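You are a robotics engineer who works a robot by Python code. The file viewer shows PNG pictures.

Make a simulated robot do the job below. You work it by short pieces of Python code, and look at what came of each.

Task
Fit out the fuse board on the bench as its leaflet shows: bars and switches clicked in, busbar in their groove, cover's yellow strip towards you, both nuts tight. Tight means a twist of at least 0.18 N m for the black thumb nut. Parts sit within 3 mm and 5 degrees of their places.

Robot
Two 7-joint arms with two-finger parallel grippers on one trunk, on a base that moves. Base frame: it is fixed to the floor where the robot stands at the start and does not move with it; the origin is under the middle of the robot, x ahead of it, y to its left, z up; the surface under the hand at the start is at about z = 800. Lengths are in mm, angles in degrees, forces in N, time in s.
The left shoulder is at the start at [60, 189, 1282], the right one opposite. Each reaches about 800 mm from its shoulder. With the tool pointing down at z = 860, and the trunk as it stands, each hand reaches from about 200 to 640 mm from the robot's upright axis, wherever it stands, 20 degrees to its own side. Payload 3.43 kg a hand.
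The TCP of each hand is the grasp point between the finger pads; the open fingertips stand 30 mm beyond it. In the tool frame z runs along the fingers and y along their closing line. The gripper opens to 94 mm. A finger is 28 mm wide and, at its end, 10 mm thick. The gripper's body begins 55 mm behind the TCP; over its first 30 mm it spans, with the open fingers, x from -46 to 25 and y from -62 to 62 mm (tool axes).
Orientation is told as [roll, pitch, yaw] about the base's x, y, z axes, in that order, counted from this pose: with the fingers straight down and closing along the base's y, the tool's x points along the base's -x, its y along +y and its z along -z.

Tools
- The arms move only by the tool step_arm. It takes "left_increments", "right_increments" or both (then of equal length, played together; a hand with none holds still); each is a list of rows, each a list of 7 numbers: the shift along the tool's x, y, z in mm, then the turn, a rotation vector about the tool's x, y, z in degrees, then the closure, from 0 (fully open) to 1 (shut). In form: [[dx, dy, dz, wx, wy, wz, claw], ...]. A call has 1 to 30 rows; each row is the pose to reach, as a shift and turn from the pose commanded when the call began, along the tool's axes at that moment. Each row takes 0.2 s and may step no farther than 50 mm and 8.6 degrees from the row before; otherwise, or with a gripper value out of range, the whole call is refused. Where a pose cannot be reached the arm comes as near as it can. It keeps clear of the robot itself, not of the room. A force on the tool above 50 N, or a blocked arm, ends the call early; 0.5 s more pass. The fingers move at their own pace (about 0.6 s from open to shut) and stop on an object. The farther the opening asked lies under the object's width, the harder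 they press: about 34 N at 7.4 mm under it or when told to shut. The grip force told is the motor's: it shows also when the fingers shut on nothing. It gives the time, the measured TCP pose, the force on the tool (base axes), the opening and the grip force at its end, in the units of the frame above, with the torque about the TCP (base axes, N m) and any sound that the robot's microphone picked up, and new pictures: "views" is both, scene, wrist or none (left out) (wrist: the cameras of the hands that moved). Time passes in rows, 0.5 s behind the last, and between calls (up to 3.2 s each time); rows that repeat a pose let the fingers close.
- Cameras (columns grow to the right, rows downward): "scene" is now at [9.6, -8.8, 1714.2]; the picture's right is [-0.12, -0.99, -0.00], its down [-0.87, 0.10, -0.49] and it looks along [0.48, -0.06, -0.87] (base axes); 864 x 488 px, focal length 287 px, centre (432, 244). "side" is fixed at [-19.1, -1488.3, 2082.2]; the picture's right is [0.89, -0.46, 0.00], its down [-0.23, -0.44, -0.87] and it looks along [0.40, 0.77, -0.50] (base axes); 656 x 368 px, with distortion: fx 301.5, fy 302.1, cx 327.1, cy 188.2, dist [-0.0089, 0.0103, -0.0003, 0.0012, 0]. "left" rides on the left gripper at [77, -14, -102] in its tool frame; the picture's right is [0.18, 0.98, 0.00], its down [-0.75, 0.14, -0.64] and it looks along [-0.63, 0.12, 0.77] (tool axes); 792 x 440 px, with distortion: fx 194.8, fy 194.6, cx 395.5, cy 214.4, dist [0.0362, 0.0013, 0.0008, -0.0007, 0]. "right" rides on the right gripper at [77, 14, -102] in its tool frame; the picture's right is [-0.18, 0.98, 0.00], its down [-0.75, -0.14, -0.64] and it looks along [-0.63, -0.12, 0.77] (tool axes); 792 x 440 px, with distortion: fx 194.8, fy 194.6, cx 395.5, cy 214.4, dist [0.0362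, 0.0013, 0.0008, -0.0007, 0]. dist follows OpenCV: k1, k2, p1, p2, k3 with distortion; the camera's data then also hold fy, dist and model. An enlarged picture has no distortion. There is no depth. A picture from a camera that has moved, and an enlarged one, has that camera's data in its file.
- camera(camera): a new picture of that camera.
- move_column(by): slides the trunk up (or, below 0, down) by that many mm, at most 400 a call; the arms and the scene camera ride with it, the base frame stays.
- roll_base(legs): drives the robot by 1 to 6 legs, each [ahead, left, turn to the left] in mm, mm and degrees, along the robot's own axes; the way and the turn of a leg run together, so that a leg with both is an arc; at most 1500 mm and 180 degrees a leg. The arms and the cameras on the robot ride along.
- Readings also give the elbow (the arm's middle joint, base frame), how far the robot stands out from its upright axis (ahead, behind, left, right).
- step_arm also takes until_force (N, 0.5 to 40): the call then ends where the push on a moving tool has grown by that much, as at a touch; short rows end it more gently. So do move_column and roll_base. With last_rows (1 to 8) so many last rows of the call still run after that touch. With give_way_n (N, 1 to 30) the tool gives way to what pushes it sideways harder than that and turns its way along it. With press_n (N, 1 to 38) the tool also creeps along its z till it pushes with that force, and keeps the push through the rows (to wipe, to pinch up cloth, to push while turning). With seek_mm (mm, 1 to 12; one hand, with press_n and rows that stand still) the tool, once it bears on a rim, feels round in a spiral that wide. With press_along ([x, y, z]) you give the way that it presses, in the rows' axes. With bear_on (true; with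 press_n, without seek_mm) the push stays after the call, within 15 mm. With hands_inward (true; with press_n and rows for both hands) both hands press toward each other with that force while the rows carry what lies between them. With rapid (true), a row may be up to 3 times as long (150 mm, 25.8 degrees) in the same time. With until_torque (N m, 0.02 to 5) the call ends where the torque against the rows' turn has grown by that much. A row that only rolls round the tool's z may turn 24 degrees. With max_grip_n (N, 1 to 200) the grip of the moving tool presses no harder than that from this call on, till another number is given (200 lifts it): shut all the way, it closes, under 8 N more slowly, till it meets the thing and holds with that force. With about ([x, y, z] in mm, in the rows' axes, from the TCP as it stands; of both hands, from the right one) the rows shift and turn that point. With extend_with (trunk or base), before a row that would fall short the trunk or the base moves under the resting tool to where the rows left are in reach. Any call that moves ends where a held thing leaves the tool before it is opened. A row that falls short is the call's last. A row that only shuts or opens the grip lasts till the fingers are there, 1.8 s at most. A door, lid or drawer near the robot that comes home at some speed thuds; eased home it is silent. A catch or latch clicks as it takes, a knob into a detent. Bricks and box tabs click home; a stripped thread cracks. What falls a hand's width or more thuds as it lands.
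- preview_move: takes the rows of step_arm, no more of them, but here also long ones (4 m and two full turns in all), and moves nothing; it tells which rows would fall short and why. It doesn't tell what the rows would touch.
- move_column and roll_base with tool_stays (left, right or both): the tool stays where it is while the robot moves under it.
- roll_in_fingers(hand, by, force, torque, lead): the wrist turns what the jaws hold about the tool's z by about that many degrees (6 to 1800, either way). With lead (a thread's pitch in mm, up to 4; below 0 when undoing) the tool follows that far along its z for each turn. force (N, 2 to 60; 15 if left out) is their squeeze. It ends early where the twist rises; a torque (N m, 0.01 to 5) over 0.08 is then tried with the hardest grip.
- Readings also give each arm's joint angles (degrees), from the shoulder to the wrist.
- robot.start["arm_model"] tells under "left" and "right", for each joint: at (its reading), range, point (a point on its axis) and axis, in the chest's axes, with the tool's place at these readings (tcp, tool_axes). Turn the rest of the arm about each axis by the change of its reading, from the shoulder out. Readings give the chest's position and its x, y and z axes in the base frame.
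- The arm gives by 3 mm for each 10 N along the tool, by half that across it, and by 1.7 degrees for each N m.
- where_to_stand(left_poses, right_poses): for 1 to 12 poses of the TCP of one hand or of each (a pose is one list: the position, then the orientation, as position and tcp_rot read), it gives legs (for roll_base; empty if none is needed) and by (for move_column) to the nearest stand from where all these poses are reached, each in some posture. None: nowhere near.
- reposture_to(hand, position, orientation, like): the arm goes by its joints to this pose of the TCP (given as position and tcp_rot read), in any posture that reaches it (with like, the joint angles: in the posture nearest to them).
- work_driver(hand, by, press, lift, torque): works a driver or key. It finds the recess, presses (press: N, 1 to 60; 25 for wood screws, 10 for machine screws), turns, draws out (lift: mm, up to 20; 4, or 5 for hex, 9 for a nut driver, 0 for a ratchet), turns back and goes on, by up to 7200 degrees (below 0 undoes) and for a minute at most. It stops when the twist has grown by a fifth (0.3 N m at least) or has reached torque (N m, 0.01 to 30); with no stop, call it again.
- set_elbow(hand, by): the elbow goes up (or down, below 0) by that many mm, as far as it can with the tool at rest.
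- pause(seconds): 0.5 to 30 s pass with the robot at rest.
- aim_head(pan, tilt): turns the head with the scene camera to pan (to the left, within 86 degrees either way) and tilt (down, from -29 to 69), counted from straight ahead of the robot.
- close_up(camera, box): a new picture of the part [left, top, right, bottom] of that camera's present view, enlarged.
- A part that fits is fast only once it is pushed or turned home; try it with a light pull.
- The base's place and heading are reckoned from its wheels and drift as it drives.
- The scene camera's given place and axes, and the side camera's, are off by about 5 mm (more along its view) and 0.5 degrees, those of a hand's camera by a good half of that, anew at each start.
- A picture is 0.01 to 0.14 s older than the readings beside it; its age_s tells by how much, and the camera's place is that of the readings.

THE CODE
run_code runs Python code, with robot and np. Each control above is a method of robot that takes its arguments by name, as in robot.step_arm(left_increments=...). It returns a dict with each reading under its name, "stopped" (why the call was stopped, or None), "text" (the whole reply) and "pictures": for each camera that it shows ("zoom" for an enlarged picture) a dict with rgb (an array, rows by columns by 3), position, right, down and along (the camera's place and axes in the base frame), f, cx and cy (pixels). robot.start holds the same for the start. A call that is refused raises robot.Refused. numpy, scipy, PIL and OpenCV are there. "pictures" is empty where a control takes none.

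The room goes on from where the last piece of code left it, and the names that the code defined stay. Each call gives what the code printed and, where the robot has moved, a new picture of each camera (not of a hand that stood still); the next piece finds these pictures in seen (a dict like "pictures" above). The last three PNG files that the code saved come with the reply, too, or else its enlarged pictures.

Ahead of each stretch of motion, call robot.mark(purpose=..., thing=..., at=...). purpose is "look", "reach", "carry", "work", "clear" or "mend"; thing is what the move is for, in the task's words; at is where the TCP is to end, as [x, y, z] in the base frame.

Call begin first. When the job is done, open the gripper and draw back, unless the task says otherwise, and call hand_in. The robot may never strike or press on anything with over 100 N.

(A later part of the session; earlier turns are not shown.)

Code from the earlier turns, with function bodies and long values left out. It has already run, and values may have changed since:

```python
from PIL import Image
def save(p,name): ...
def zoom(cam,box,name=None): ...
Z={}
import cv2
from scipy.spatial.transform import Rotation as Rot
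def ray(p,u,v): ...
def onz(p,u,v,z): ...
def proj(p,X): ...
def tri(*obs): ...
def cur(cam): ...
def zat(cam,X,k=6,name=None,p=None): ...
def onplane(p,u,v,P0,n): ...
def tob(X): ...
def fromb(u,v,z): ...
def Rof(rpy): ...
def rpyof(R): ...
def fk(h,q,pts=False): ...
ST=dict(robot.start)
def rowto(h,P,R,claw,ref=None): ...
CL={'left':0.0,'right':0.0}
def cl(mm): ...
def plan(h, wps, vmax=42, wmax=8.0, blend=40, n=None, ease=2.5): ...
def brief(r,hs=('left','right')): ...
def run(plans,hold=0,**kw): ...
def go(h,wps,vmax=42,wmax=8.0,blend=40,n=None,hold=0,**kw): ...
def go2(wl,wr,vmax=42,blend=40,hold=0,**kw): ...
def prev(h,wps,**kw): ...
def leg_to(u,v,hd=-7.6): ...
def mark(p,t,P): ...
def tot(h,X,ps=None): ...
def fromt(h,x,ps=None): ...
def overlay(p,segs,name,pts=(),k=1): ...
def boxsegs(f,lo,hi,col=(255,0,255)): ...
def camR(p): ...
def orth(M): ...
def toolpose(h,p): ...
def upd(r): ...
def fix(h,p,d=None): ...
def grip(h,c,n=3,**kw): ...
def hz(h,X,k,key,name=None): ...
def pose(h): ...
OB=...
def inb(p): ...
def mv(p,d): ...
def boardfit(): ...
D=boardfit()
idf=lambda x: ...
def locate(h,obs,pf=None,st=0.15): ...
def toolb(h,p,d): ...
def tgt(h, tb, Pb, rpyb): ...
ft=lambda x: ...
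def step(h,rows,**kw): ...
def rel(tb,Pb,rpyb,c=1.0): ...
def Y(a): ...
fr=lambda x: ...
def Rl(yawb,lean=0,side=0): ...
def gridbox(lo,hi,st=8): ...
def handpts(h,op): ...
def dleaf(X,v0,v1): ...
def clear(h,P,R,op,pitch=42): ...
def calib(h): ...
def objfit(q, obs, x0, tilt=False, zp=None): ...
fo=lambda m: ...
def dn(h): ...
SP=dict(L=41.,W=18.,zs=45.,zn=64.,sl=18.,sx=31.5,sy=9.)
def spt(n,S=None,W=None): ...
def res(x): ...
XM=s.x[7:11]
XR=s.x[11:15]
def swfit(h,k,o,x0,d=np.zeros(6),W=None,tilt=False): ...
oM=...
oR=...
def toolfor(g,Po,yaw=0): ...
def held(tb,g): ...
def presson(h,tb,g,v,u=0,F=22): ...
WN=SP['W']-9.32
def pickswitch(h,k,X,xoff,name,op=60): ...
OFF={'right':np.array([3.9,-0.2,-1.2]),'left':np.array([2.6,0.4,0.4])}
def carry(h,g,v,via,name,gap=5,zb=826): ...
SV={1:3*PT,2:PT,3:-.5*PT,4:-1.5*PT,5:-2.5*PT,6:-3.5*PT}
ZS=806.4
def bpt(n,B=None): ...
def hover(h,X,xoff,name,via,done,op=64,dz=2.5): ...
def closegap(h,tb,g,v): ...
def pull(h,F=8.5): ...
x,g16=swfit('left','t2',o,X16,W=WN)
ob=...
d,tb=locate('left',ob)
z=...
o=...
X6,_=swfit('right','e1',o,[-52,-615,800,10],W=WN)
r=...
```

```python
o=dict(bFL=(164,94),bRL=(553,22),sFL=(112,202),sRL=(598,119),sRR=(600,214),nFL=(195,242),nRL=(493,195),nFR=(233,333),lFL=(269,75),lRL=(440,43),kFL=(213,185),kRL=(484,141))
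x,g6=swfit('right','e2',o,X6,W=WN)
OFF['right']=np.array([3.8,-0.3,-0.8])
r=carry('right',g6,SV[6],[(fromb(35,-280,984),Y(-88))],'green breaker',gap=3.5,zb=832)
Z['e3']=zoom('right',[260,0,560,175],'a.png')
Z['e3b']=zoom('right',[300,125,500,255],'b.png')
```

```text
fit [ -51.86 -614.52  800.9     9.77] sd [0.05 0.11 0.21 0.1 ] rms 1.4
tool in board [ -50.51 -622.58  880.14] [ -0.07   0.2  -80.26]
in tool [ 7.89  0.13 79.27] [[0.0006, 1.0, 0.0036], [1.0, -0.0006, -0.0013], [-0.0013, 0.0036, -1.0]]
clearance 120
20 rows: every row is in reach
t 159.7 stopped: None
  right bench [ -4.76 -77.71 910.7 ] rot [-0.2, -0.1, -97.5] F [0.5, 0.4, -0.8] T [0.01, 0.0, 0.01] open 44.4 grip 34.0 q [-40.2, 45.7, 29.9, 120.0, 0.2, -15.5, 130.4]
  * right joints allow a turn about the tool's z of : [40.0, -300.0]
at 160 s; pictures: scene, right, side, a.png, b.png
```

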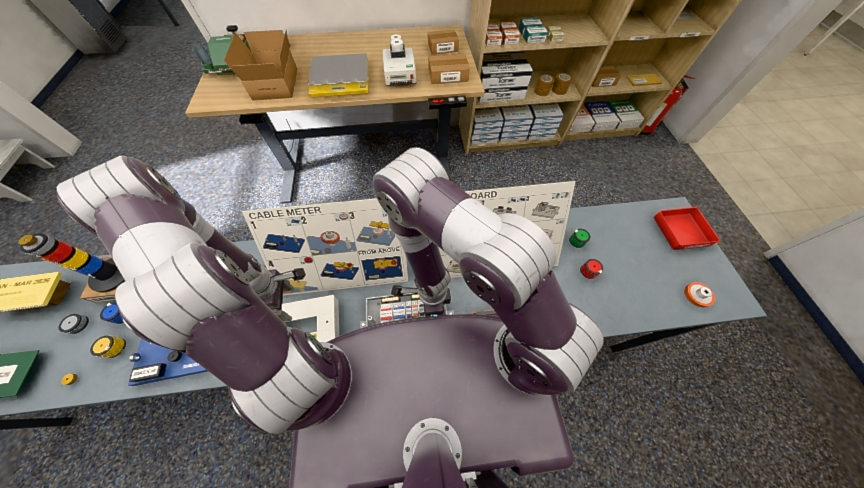

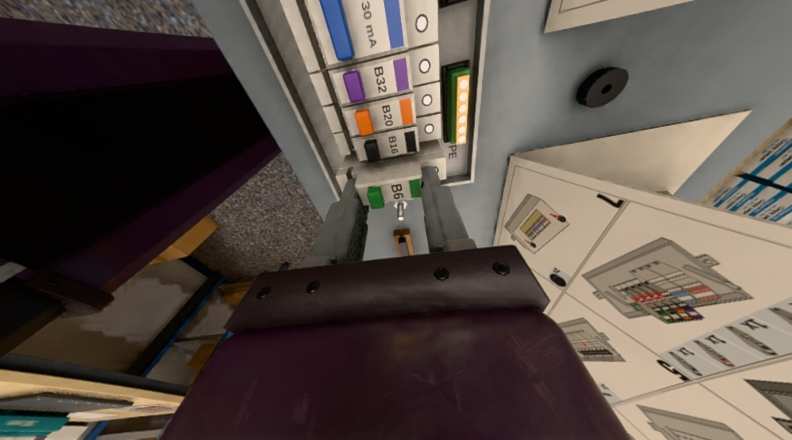

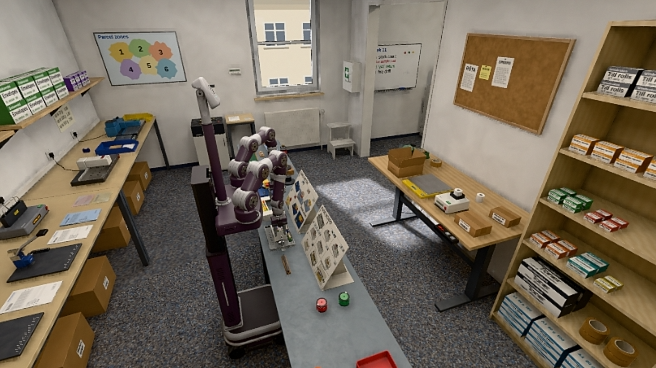

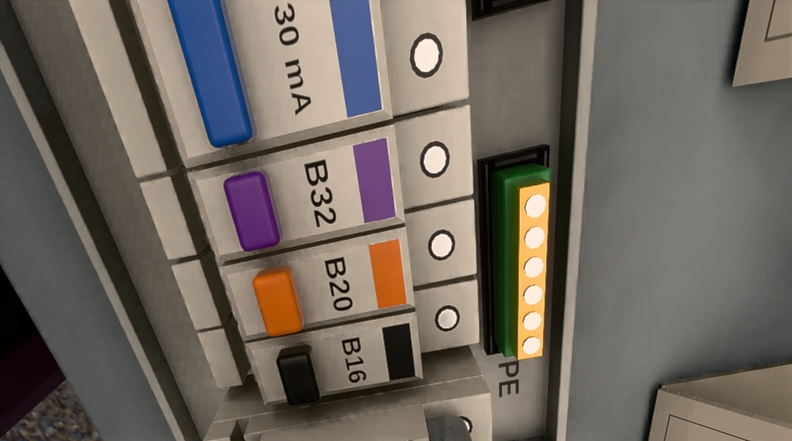

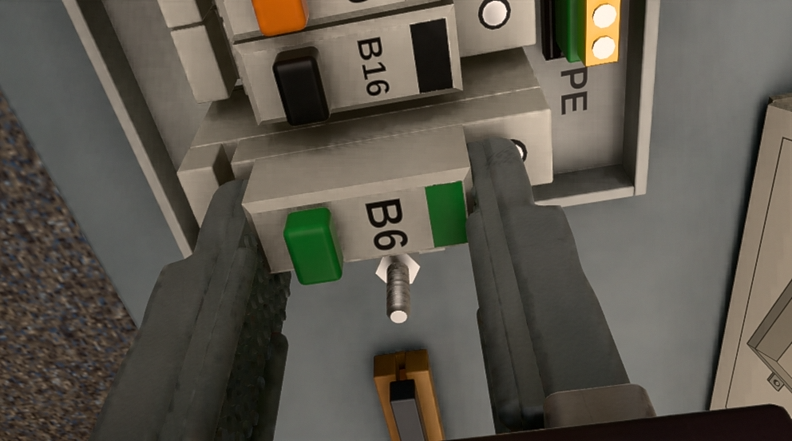

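```python
ob=[('e3',dict(W4=(426,55),W5=(434.5,159.5),W6=(441.5,245),W7=(447,318),G1=(535.5,205.5),G6=(531.5,345),S3sFL=(138,183),S3nFL=(187,173),PFLb=(478,158),PRLt=(549,144),PFRb=(485,356))),('e3b',dict(S5nRR=(463,89),S5nFR=(258,124),S5sRR=(535,44),S5sFR=(198,103),cRR=(646,194),sR=(399,317)))]
d,tb=locate('right',ob);P=held(tb,g6);de3=d
q=mv(inb(fix('right',Z['e3'])),d)
print('groove',[onz(q,u,v,ZS+SP['zs']) for u,v in [(170,176),(196,256),(199,260),(221,326),(242,384)]])
rows=[rel(tb,*toolfor(g6,[0,P[1]+(SV[6]-P[1])*a,z])) for a,z in ((.6,P[2]-2),(1,826),(1,821),(1,816),(1,813.5),(1,812.5))]
r=step('right',rows,until_force=7)
Z['e4']=zoom('right',[260,0,560,175],'a.png')
Z['e4b']=zoom('right',[300,125,500,255],'b.png')
```

```text
delta [ 1.5  -1.26 -1.21  0.03 -0.01 -0.17] rms 1.16 max 4.97
tool in board [ -1.01 -77.17 909.9 ] [ -0.14  -0.13 -90.17]
held part at [ -1.06 -69.46 830.61] [-0.33  0.07 -0.14]
groove [array([-32.6 ,  -0.46, 853.  ]), array([-33.15, -18.34, 853.  ]), array([-32.73, -19.4 , 853.  ]), array([-33.07, -36.94, 853.  ]), array([-32.91, -54.94, 853.  ])]
t 161.2 stopped: None
  right bench [ -3.44 -73.3  891.  ] rot [-0.1, -0.1, -97.4] F [-0.2, -5.1, 0.9] T [-0.22, -0.04, -0.21] open 44.4 grip 33.9 q [-41.1, 49.4, 30.4, 116.5, 0.3, -16.2, 131.0]
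  * right joints allow a turn about the tool's z of : [40.0, -300.0]
at 161 s; pictures: scene, right, side, a.png, b.png
```

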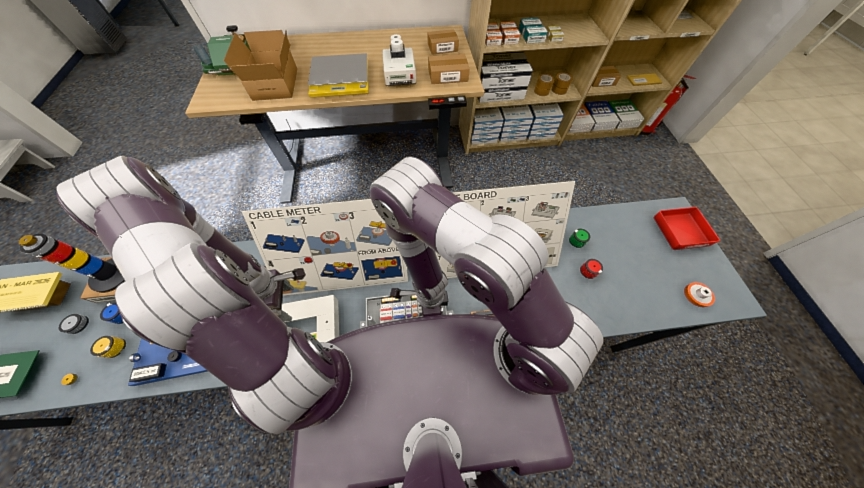

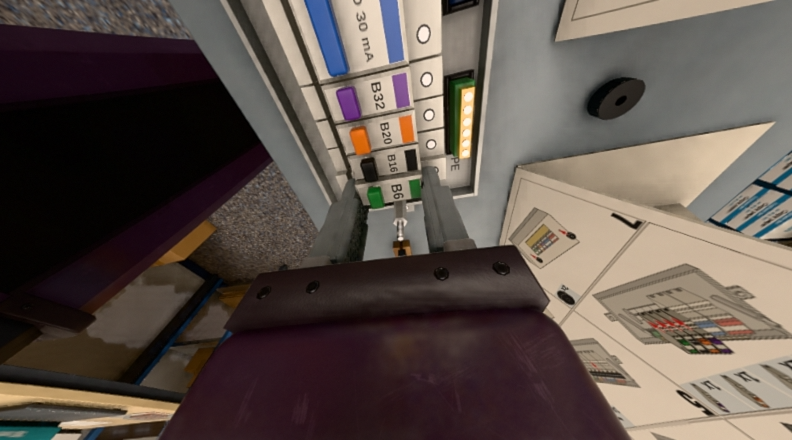

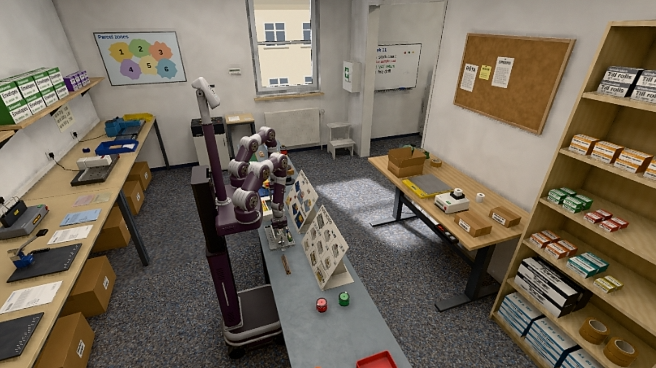

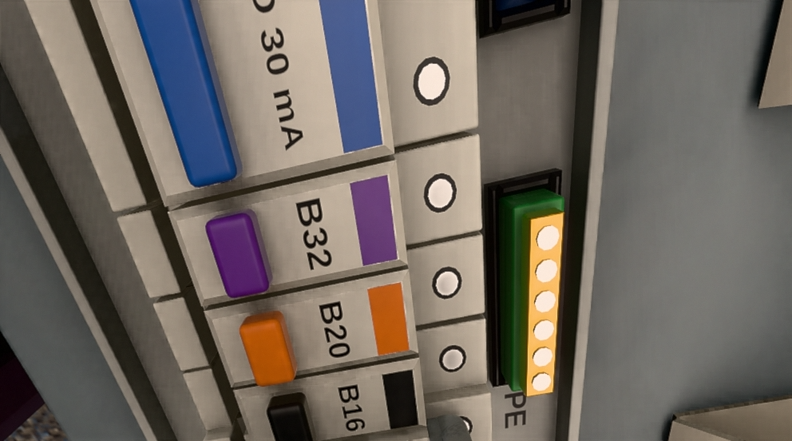

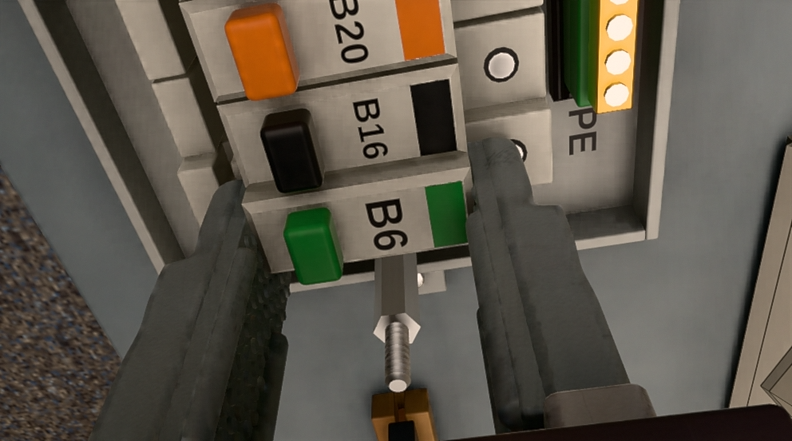

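```python
ob=[('e4',dict(W4=(432,81),W5=(440.5,192.5),W6=(447,282.5),W7=(452.5,358),G1=(547.5,237.5),G6=(541.5,382.5),S3sFL=(117,217),S3nFL=(167,210),PFLb=(486,184),PRLt=(561,169),PFRb=(492,387))),('e4b',dict(S5nRR=(466,150),S5nFR=(246,186),S5sRR=(547,96),cRR=(658,239),sR=(397.5,385)))]
d,tb=locate('right',ob);P=held(tb,g6)
mark('work','green breaker',fromb(-3,-73,886))
r=presson('right',tb,g6,SV[6]-0.6)
z=None
if 'heard' in r: z=pull('right')
Z['e5']=zoom('right',[280,80,520,255],'a.png')
Z['gr']=zoom('right',[270,40,402,113],'b.png')
Z['grs']=zat('side',fromb(-20,-70,850),14,'c.png')
```

```text
delta [ 2.99 -1.48 -0.52  0.12  0.04 -0.1 ] rms 1.1 max 4.99
tool in board [  0.05 -72.6  891.47] [ -0.08   0.09 -90.06]
held part at [  0.09 -64.58 812.22] [-0.11  0.   -0.03]
t 163.3 stopped: stopped in row 8 (right hand): the force on the tool changed by as much as was asked; the commanded pose now lies on the row's line, as far along as the tool got
  right bench [ -2.98 -72.93 887.2 ] rot [-0.1, 0.1, -97.3] F [1.0, -0.1, -1.5] T [-0.15, 0.03, -0.01] open 44.4 grip 34.1 q [-40.5, 50.3, 31.0, 115.8, -0.8, -17.2, 131.2]
  * right joints allow a turn about the tool's z of : [40.0, -300.0]
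  * heard : snap
  * stopped in row 8 (right hand) : the force on the tool changed by as much as was asked; the commanded pose now lies on the row's line, as far along as the tool got
bottom 807.3036118924324
t 164.0 stopped: None
  right bench [ -2.98 -72.93 887.2 ] rot [-0.1, 0.2, -97.3] F [0.5, -0.6, -7.4] T [-0.13, -0.01, -0.05] open 44.4 grip 33.6 q [-40.5, 50.2, 31.0, 115.8, -0.8, -17.3, 131.3]
  * right joints allow a turn about the tool's z of : [40.0, -300.0]
at 164 s; pictures: scene, right, side, a.png, b.png, c.png
```

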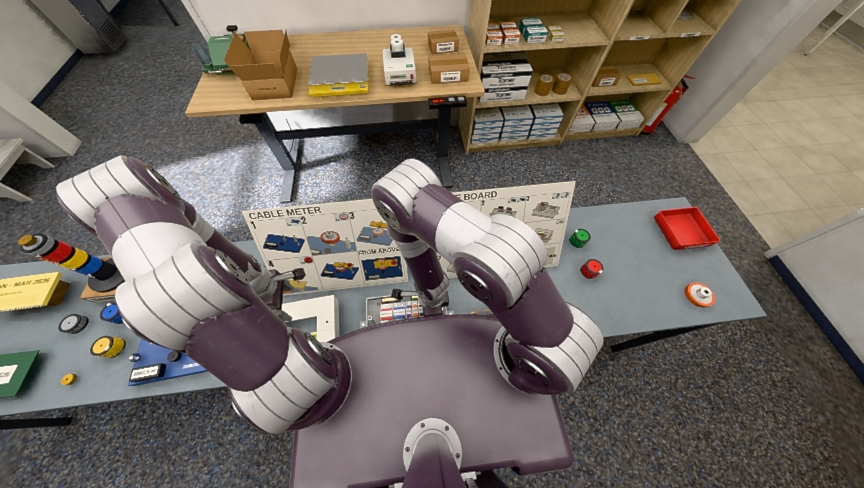

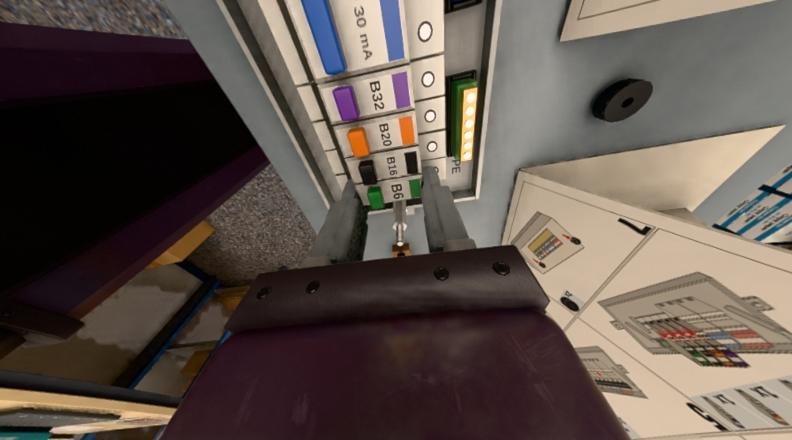

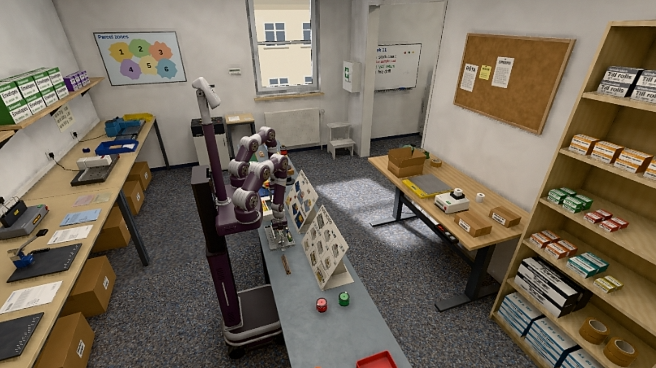

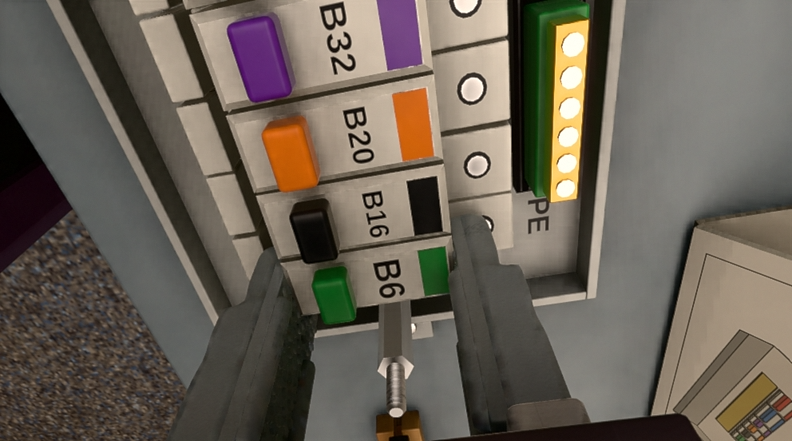

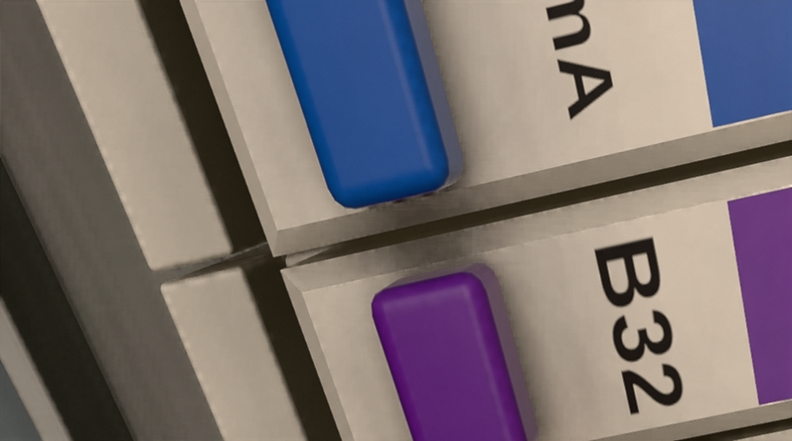

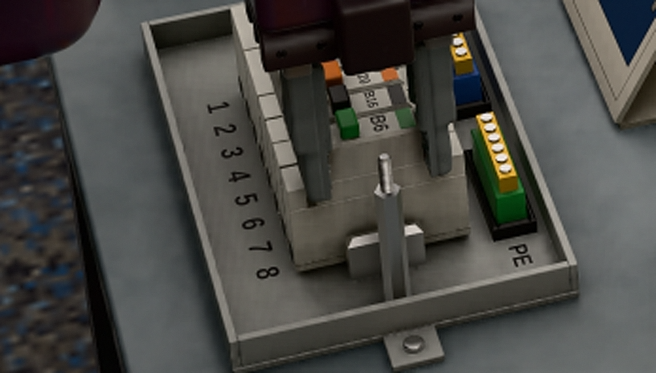

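```python
for h,k,o,x0,sg,pts in [('right','m2',oM,XM,1,[(155,164),(181,160),(170,135),(190,131)]),('left','r2',oR,XR,-1,[(586,170),(563,166),(576,141),(556,138)])]:
    q=inb(fix(h,Z[k]));x=objfit(q,[(spt(n),uv) for n,uv in o.items()],x0);Ro=Rot.from_euler('z',x[3],degrees=True).as_matrix()
    print([((onplane(q,u,v,x[:3]+Ro@[0,sg*SP['W'],0],Ro[:,1])-x[:3])@Ro).round(1) for u,v in pts])
q3=mv(inb(fix('right',Z['bus3'])),D['right']);q1=mv(inb(fix('right',Z['bus1'])),np.array([3,0,0,0,0,0.]));qe=mv(inb(fix('right',Z['e3b'])),de3);qs=mv(inb(Z['r']),D['scene'])
for nm,obs in [('top FL',[(q3,588,147),(q1,643,196),(qe,391,402)]),('top RL',[(q3,616,200),(q1,629,233),(qe,415,399)]),('bot FL',[(q3,614,141),(qe,390,381)]),('bot RL',[(q3,641,192),(qe,413,378)]),('top FR',[(q3,68,272),(q1,188,222)]),('top RR',[(q3,112,318),(q1,187,259)]),('holder top FL',[(q3,610,104),(q1,638,166),(qe,374,377)]),('holder top RL',[(q3,672,220),(q1,608,249),(qe,430,371)]),('holder bot FL',[(q3,641,100),(qe,375,355)]),('holder bot RL',[(q3,698,210),(qe,427,349)])]:
    X,e=tri(*obs);print(nm,X,np.round(e,1))
print([onz(qs,u,v,822) for u,v in[(79,320),(312,322),(312,337),(78,334)]])
im=np.asarray(Z['bus3']['rgb'])[110:230,560:720];Image.fromarray(np.clip((cv2.resize(im,None,fx=5,fy=5,interpolation=cv2.INTER_CUBIC)/255.)**.6*255,0,255).astype(np.uint8)).save('a.png')
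Z['lf5']=zoom('right',[560,230,760,340],'b.png')
```

```text
fit [   5.6  -503.69  800.65   66.24] sd [0.1  0.1  0.23 0.11] rms 0.91
[array([-32.7,  18.2,  46.4]), array([-28. ,  18.2,  46.6]), array([-32.3,  18.2,  35.6]), array([-28.6,  18.2,  35.4])]
fit [248.63 567.35 799.46 188.28] sd [0.08 0.11 0.24 0.11] rms 0.74
[array([-32.5, -18.2,  46.7]), array([-28.1, -18.2,  46.8]), array([-32.9, -18.2,  34.5]), array([-28.8, -18.2,  34.8])]
top FL [ -20.49 -204.88  821.18] [0.8 0.8 0.9]
top RL [ -10.16 -204.86  821.48] [0.6 0.9 0.6]
bot FL [ -20.26 -204.1   810.87] [0. 0.]
bot RL [ -10.01 -204.4   810.68] [0.3 0.3]
top FR [ -21.04 -349.74  820.39] [0.7 0.7]
top RR [ -10.37 -348.45  821.45] [0.9 0.9]
holder top FL [ -27.3  -202.08  808.71] [0.5 0.7 0.5]
holder top RL [  -3.3  -201.79  809.54] [0.5 1.2 0.9]
holder bot FL [ -26.71 -201.53  796.31] [0.1 0.1]
holder bot RL [  -3.12 -201.05  797.34] [0. 0.]
[array([ -10.07, -203.84,  822.  ]), array([  -9.23, -348.71,  822.  ]), array([ -19.28, -347.73,  822.  ]), array([ -19.45, -202.99,  822.  ])]
at 164 s; pictures: a.png, b.png
```

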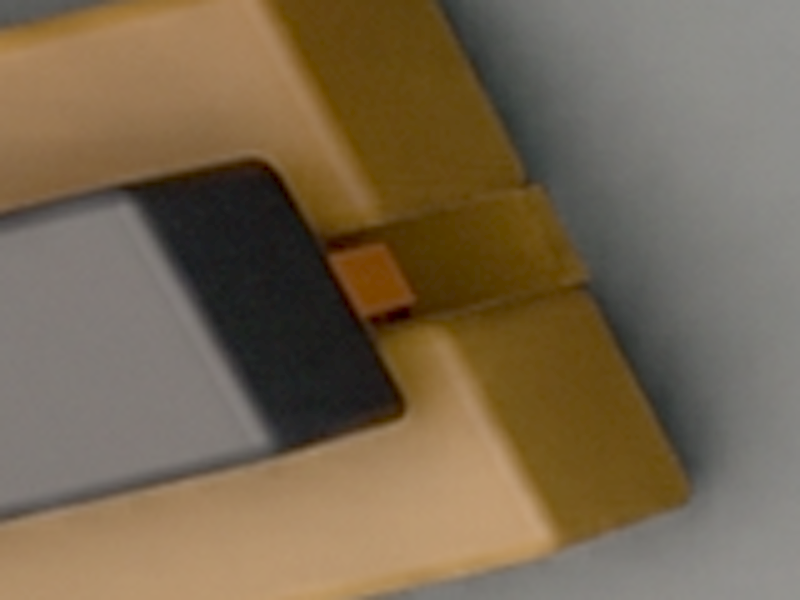

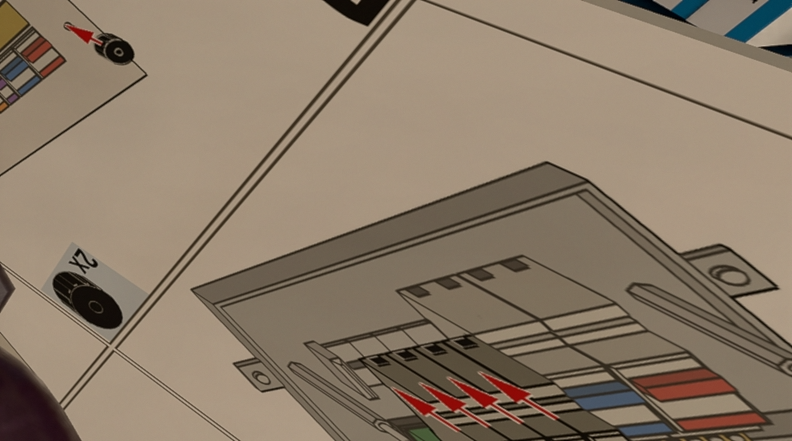

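```python
P=pose('right')[0];CL['right']=cl(58)
G=fromb(-15.3-2.7,-345+0.7,842)
w=[([P[0],P[1],950],),(fromb(15,-210,950),None,cl(45)),(G+[0,0,95],Y(-90),cl(32)),(G+[0,0,36],)]
if prev('right',w+[(G,)]):
    mark('clear','green breaker',P+[0,0,60]);r=step('right',[[0,0,z*.8,0,0,0,cl(58)]]*2)
    mark('reach','busbar',G);r=go('right',w)
    Z['u1']=zoom('right',[210,0,570,200],'a.png')
    Z['u1b']=zoom('right',[325,110,475,193],'b.png')
    Z['row']=zat('scene',fromb(20,0,850),6,'c.png')
else: CL['right']=1
```

```text
13 rows: every row is in reach
t 164.7 stopped: None
  right bench [ -2.77 -73.01 886.2 ] rot [-0.1, 0.1, -97.3] F [0.6, 0.0, 0.6] T [0.02, -0.01, 0.0] open 58.2 grip 0.1 q [-40.4, 50.3, 30.9, 115.6, -0.8, -16.9, 131.2]
  * right joints allow a turn about the tool's z of : [40.0, -300.0]
t 168.1 stopped: None
  right bench [ -19.82 -342.93  874.3 ] rot [-0.1, 0.3, -97.5] F [-0.3, -0.3, 0.0] T [0.02, -0.01, 0.01] open 33.8 grip 0.0 q [34.7, 49.8, 38.8, 116.1, -0.4, -24.5, 55.9]
  * right joints allow a turn about the tool's z of : [110.0, -220.0]
at 168 s; pictures: scene, right, side, a.png, b.png, c.png
```

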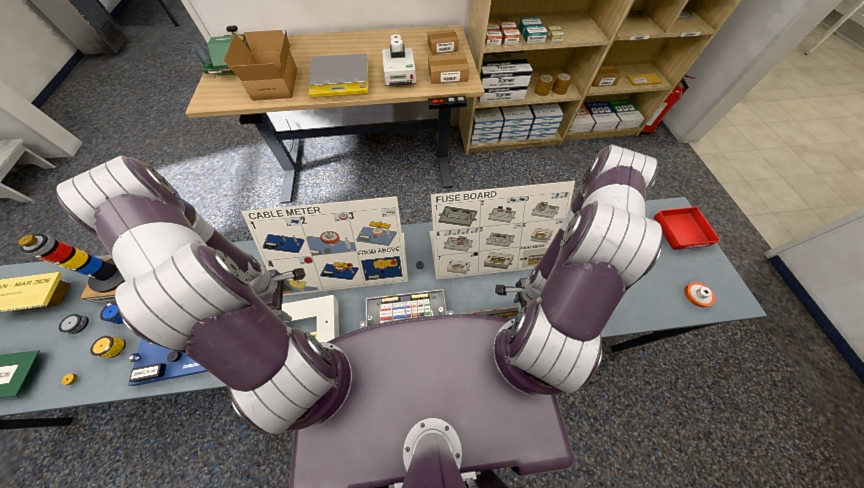

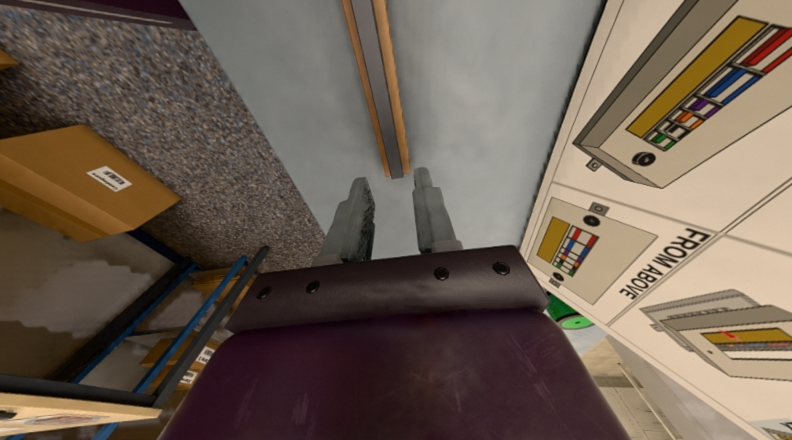

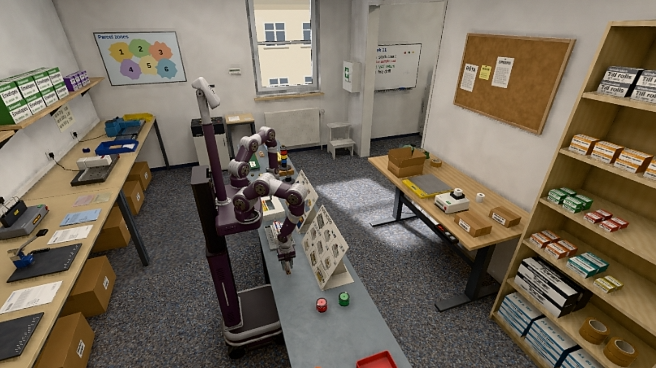

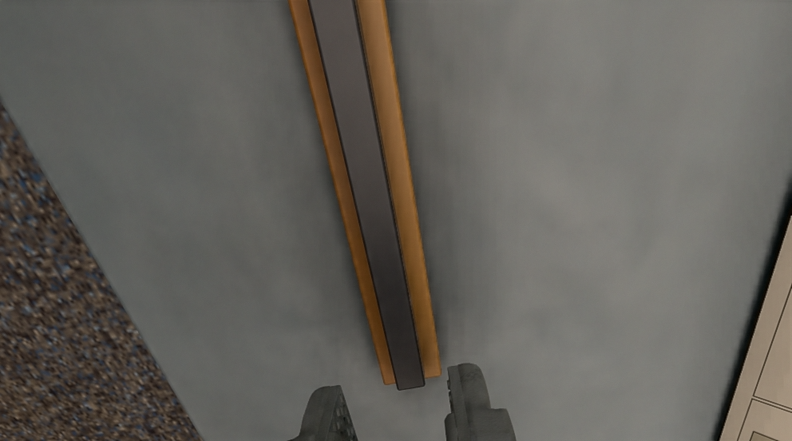

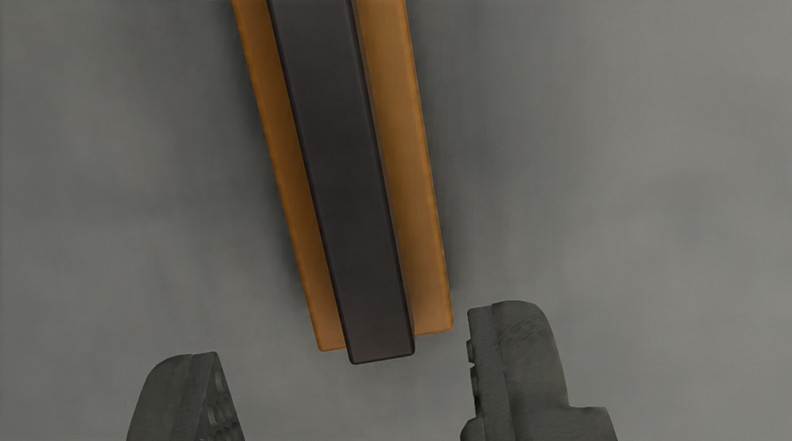

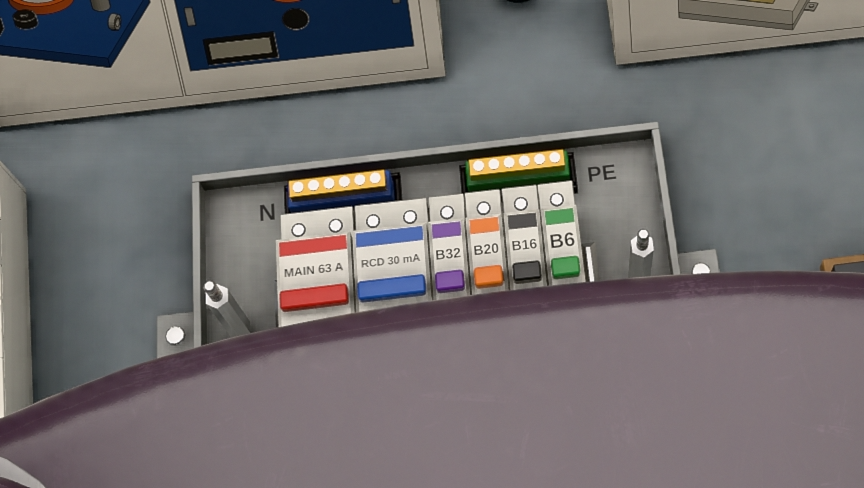

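```python
q=inb(fix('right',Z['u1b']));qa=inb(fix('right',Z['u1']))
for z in (809,811,813): print(z,onz(q,319,352,z),onz(q,454,329,z),onz(qa,289,2,z),onz(qa,385,2,z))
for z in (821,823): print(z,onz(q,351,365,z),onz(q,416,355,z),onz(qa,308,2,z),onz(qa,355,2,z))
tb=toolb('right',Z['u1b'],np.zeros(6))
E=(onz(q,351,365,822.5)+onz(q,416,355,822.5))/2;E2=(onz(qa,308,2,822.5)+onz(qa,355,2,822.5))/2
aB=np.degrees(np.arctan2(*(E2-E)[[1,0]]))-180;print(E,aB)
T,R=tgt('right',tb,[E[0],E[1]+4,843],[0,0,aB])
r=go('right',[(T+[0,0,18],R,cl(26)),(T,)],vmax=12,blend=8,until_force=5)
Z['u2']=zoom('right',[210,0,570,200],'a.png')
Z['u2b']=zoom('right',[325,130,475,213],'b.png')
Z['u2d']=zat('side',fromb(-15,-330,825),14,'c.png')
```

```text
809 [ -28.14 -350.35  809.  ] [  -3.84 -350.14  809.  ] [ -28.36 -237.68  809.  ] [  -3.96 -242.3   809.  ]
811 [ -27.8 -349.3  811. ] [  -3.79 -349.09  811.  ] [ -28.02 -238.    811.  ] [  -3.91 -242.56  811.  ]
813 [ -27.46 -348.25  813.  ] [  -3.75 -348.04  813.  ] [ -27.68 -238.31  813.  ] [  -3.87 -242.82  813.  ]
821 [ -21.36 -347.36  821.  ] [ -10.39 -347.43  821.  ] [ -21.82 -240.42  821.  ] [ -10.74 -242.52  821.  ]
823 [ -21.08 -346.26  823.  ] [ -10.25 -346.33  823.  ] [ -21.53 -240.72  823.  ] [ -10.6  -242.79  823.  ]
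tool in board [ -18.51 -342.43  874.95] [ -0.12   0.21 -89.89]
[ -15.72 -346.57  822.5 ] -89.78167731886278
t 169.9 stopped: None
  right bench [ -15.91 -345.03  846.2 ] rot [0.3, 0.1, -97.5] F [-0.3, -0.4, -0.7] T [0.02, -0.02, 0.01] open 26.8 grip 0.1 q [34.9, 55.6, 39.3, 110.2, -0.7, -25.4, 56.0]
  * right joints allow a turn about the tool's z of : [110.0, -220.0]
at 170 s; pictures: scene, right, side, a.png, b.png, c.png
```

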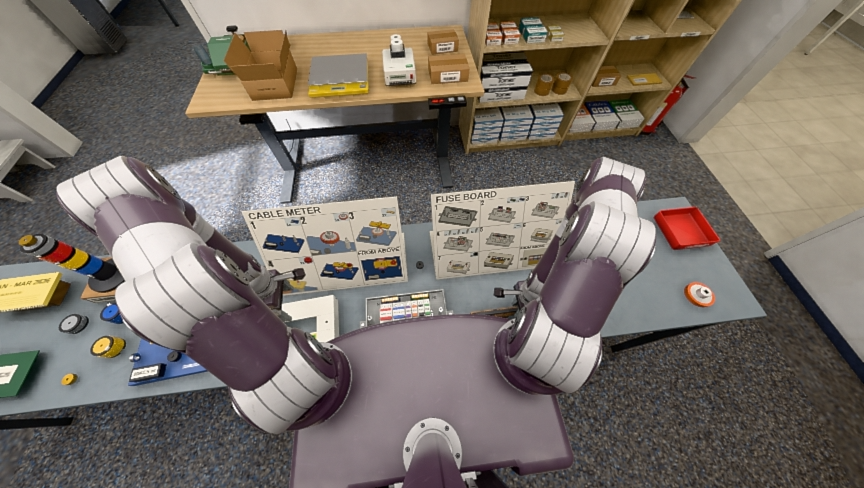

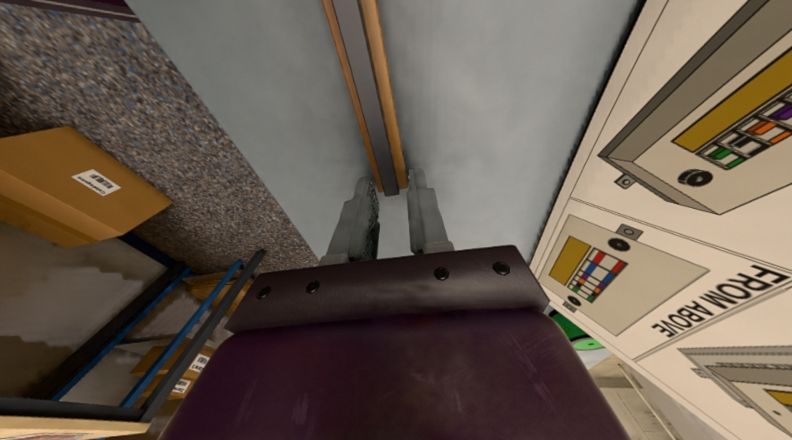

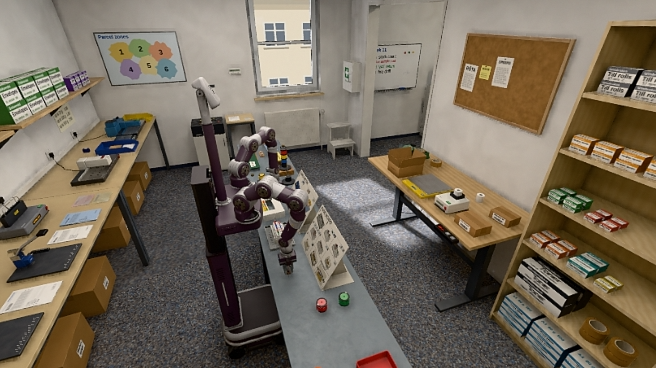

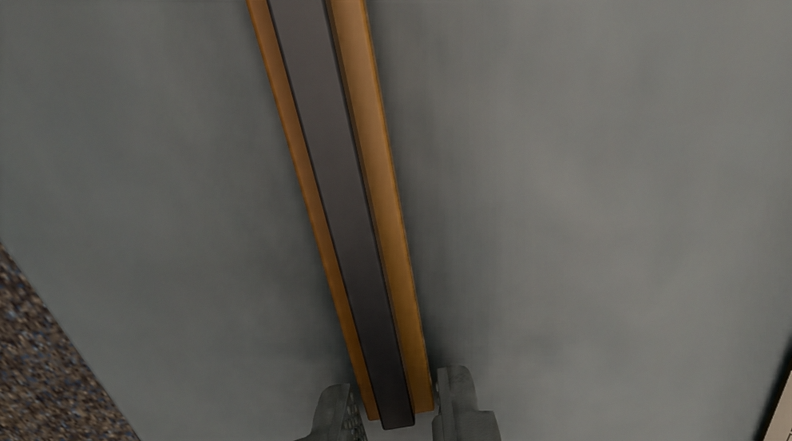

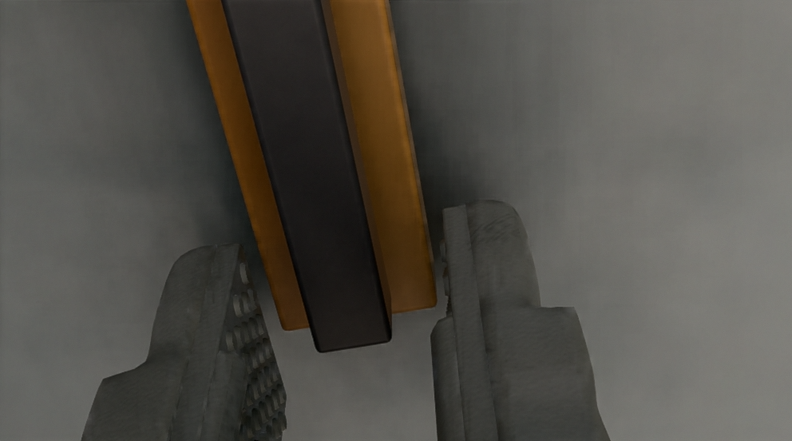

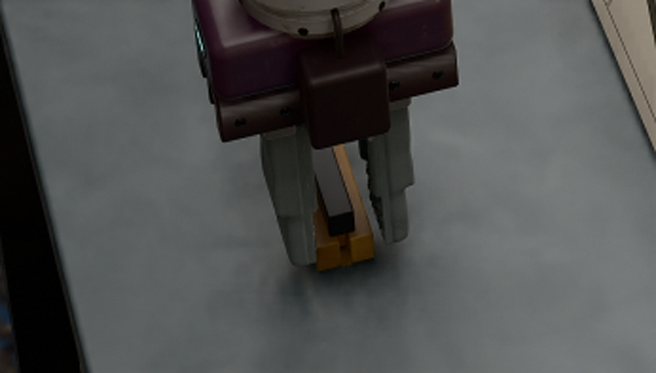

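```python
q=inb(fix('right',Z['u2b']));tb=toolb('right',Z['u2b'],np.zeros(6))
for z in (809,811,813): a,b=onz(q,283,331,z),onz(q,438,307,z);print(z,a,b,np.linalg.norm(a-b))
for z in (821,823,825): a,b=onz(q,317,353,z),onz(q,393,341,z);print(z,a,b,np.linalg.norm(a-b),((a+b)/2-tb[0])@tb[1])
qd=mv(inb(Z['u2d']),D['side'])
for nm,u,v,vv in [('holder bottom',345,267,-351),('holder top',344,247,-351),('head top',341,214,-348.5),('head bottom',342,233,-348.5),('tipF',300,265,-358),('tipR',397,243,-358)]: print(nm,onplane(qd,u,v,[0,vv,0],np.array([0,1.,0])))
print(onplane(qd,318,270,[0,-351,0],np.array([0,1.,0])),onplane(qd,374,259,[0,-351,0],np.array([0,1.,0])))
```

```text
tool in board [ -16.31 -343.8   845.58] [  0.3    0.11 -89.9 ]
809 [ -29.33 -349.52  809.  ] [  -4.98 -349.57  809.  ] 24.352900643450724
811 [ -28.88 -348.27  811.  ] [  -4.89 -348.31  811.  ] 23.993098050265022
813 [ -28.43 -347.02  813.  ] [  -4.79 -347.06  813.  ] 23.633295457079317
821 [ -22.68 -346.57  821.  ] [ -11.55 -346.51  821.  ] 11.131777979280075 [-2.78 -0.94 24.57]
823 [ -22.29 -345.24  823.  ] [ -11.34 -345.18  823.  ] 10.951313564167096 [-1.45 -0.62 22.57]
825 [ -21.9  -343.92  825.  ] [ -11.13 -343.86  825.  ] 10.77084914905412 [-0.12 -0.31 20.57]
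holder bottom [ -16.53 -351.    797.62]
holder top [ -16.22 -351.    808.78]
head top [ -15.85 -348.5   824.7 ]
head bottom [ -16.12 -348.5   814.19]
tipF [ -35.82 -358.    812.15]
tipR [   4.33 -358.    810.77]
[ -27.64 -351.    799.74] [  -4.37 -351.    797.98]
at 170 s; pictures: none, as the robot has not moved
```

```python
r=step('right',[[2,-0.5,1.5,0,0,0,cl(18)],[2,-0.5,1.5,0,0,0,1],[2,-0.5,1.5,0,0,0,1]])
Z['u3']=zoom('right',[210,0,570,200])
if 8<ST['right_opening']<12:
    mark('carry','busbar',fromb(-33,-91,886))
    r=step('right',[[0,0,-z,0,0,0,1] for z in (4,12,25,42,60)])
Z['u4']=zoom('right',[210,0,570,200],'a.png')
Z['u4b']=zoom('right',[325,130,475,213],'b.png')
Z['u4d']=zat('side',fromb(-15,-300,860),10,'c.png')
print(np.abs(np.asarray(Z['u3']['rgb'],float)[5,250:360].mean(1)).round())
```

```text
t 170.8 stopped: None
  right bench [ -16.59 -343.71  845.9 ] rot [0.3, 0.1, -97.5] F [0.3, -0.8, 3.0] T [0.0, -0.03, -0.04] open 10.0 grip 34.0 q [34.5, 55.8, 39.6, 110.2, -0.7, -25.8, 56.4]
  * left_mean force : [-0.15, -0.11, -0.17]
  * right_mean force : [1.02, -0.52, 1.85]
  * right joints allow a turn about the tool's z of : [110.0, -220.0]
t 172.3 stopped: None
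  right bench [ -16.68 -344.53  904.6 ] rot [0.2, 0.1, -97.5] F [0.1, -0.3, -0.7] T [-0.02, -0.01, 0.0] open 10.0 grip 33.6 q [34.6, 43.6, 38.1, 120.6, -0.6, -22.5, 56.1]
  * right joints allow a turn about the tool's z of : [110.0, -220.0]
[ 54.  58.  63.  75.  76.  74.  72.  71.  70.  68.  69.  68.  65.  63.  63.  63.  63.  67.  43.  24.  33.  48.  68.  74.  74.  74.  74.  74.  74.  75.  75.
  74.  73.  75.  73.  74.  75.  74.  75.  73.  74.  75.  75.  75.  76.  74.  74.  73.  75.  74.  75.  75.  75.  76.  76.  76.  76.  75.  75.  76.  75.  76.
  75.  75.  74.  76.  75.  74.  75.  75.  75.  77.  78.  68.  49.  38.  30.  32.  47.  46.  45.  42.  46.  66.  66.  68.  70.  72.  74.  77.  77.  80.  83.
  84.  85.  88.  89.  92.  92.  94.  95.  97.  98. 100. 102. 100. 100. 101. 101. 100.]
at 172 s; pictures: scene, right, side, a.png, b.png, c.png
```

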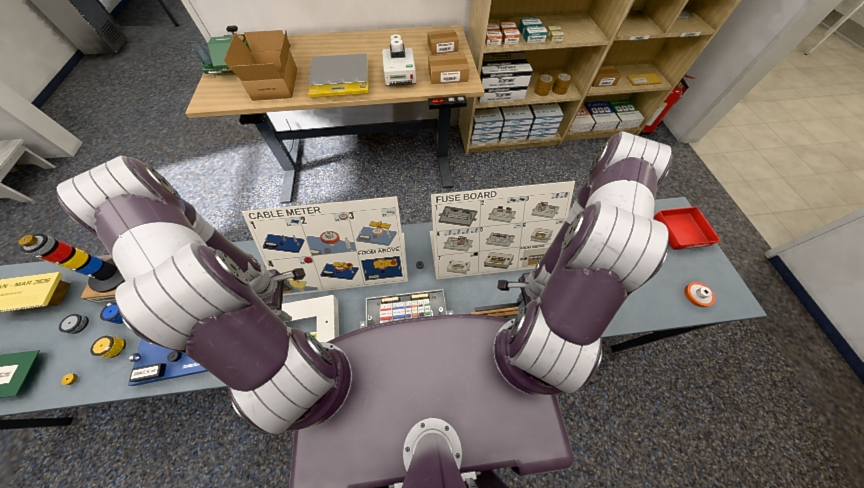

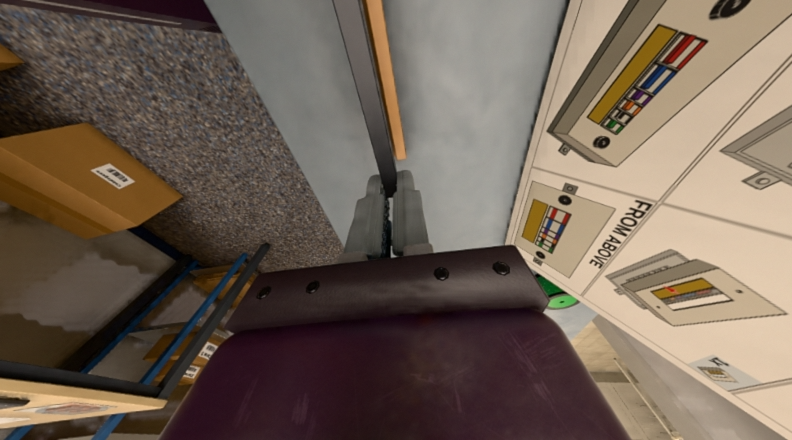

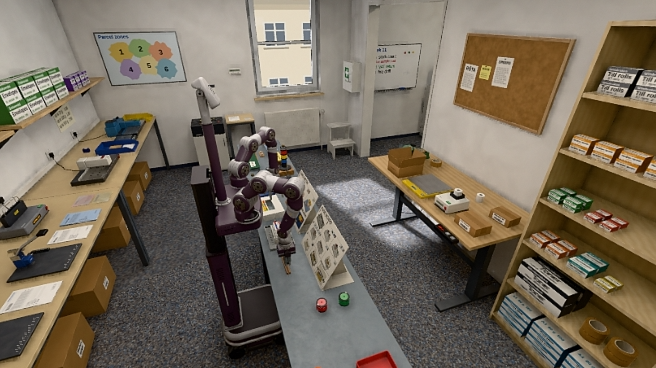

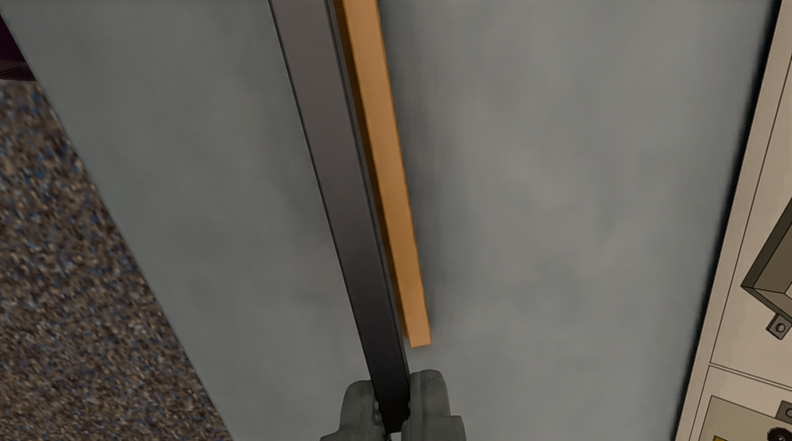

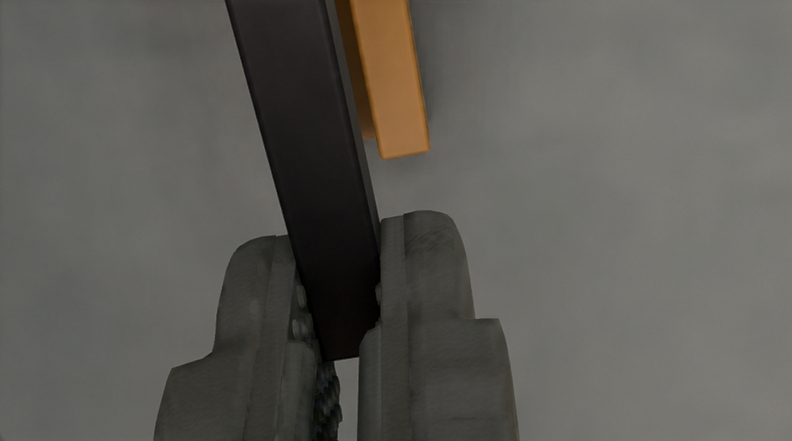

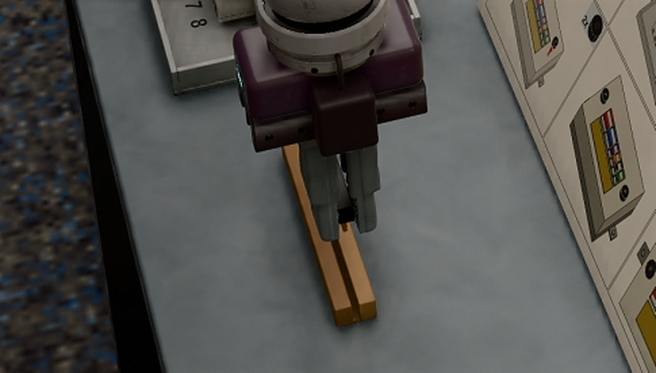

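```python
Z['u4s']=zat('scene',fromb(-15,-260,860),7,'a.png')
def edges(k,rows_,guess):
    im=np.asarray(Z[k]['rgb'],float).mean(2);out=[]
    for r_,g in zip(rows_,guess):
        seg=im[r_-1:r_+2,int(g)-6:int(g)+7].mean(0);i=int(np.argmin(seg));i=min(max(i,1),11)
        dd=(seg[i-1]-seg[i+1])/(2*(seg[i-1]-2*seg[i]+seg[i+1])+1e-9);out.append(int(g)-6+i+dd)
    return out
print(np.asarray(Z['u4']['rgb'],float)[5,255:345].mean(1).round())
for k in('u3','u4'):
    q=fix('right',Z[k]);ps=toolpose('right',Z[k])
    for r_,g in [(5,(270,327)),(100,(297,348)),(200,(324,371))]:
        e=edges(k,[r_,r_],g);X=[tot('right',onplane(q,u,r_,ps[0]+ps[1][:,2]*21.7,ps[1][:,2]),ps) for u in e];print(k,np.round(e,1),X[0],X[1],round(X[1][1]-X[0][1],2),round((X[1][1]+X[0][1])/2,2))
q=fix('right',Z['u4b']);ps=toolpose('right',Z['u4b']);print(tot('right',onplane(q,345,359,ps[0]+ps[1][:,2]*21.7,ps[1][:,2]),ps))
```

```text
[87. 86. 86. 87. 86. 86. 87. 86. 88. 87. 87. 88. 89. 94. 59. 29. 40. 56. 75. 79. 78. 77. 77. 78. 78. 80. 79. 80. 78. 79. 79. 79. 80. 79. 78. 79. 78. 79. 79.
 79. 79. 80. 79. 79. 79. 79. 81. 79. 81. 81. 80. 80. 81. 81. 79. 80. 81. 79. 81. 81. 81. 81. 80. 82. 81. 81. 80. 82. 83. 73. 53. 41. 33. 38. 56. 56. 56. 58.
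 51. 32. 31. 31. 31. 32. 31. 32. 32. 33. 57. 78.]
u3 [269.2 326.2] [97.98 -5.78 21.7 ] [95.96  4.83 21.7 ] 10.61 -0.47
u3 [295.1 346.7] [83.95 -5.71 21.7 ] [81.93  4.9  21.7 ] 10.62 -0.4
u3 [322.4 368.1] [65.58 -5.63 21.7 ] [63.6   4.94 21.7 ] 10.57 -0.35
u4 [270.2 327. ] [97.94 -5.58 21.7 ] [95.93  4.98 21.7 ] 10.57 -0.3
u4 [296.  345.3] [83.91 -5.53 21.7 ] [81.99  4.6  21.7 ] 10.13 -0.46
u4 [323.1 375.6] [65.55 -5.47 21.7 ] [63.27  6.67 21.7 ] 12.14 0.6
[-2.62 -2.26 21.7 ]
at 172 s; pictures: a.png
```

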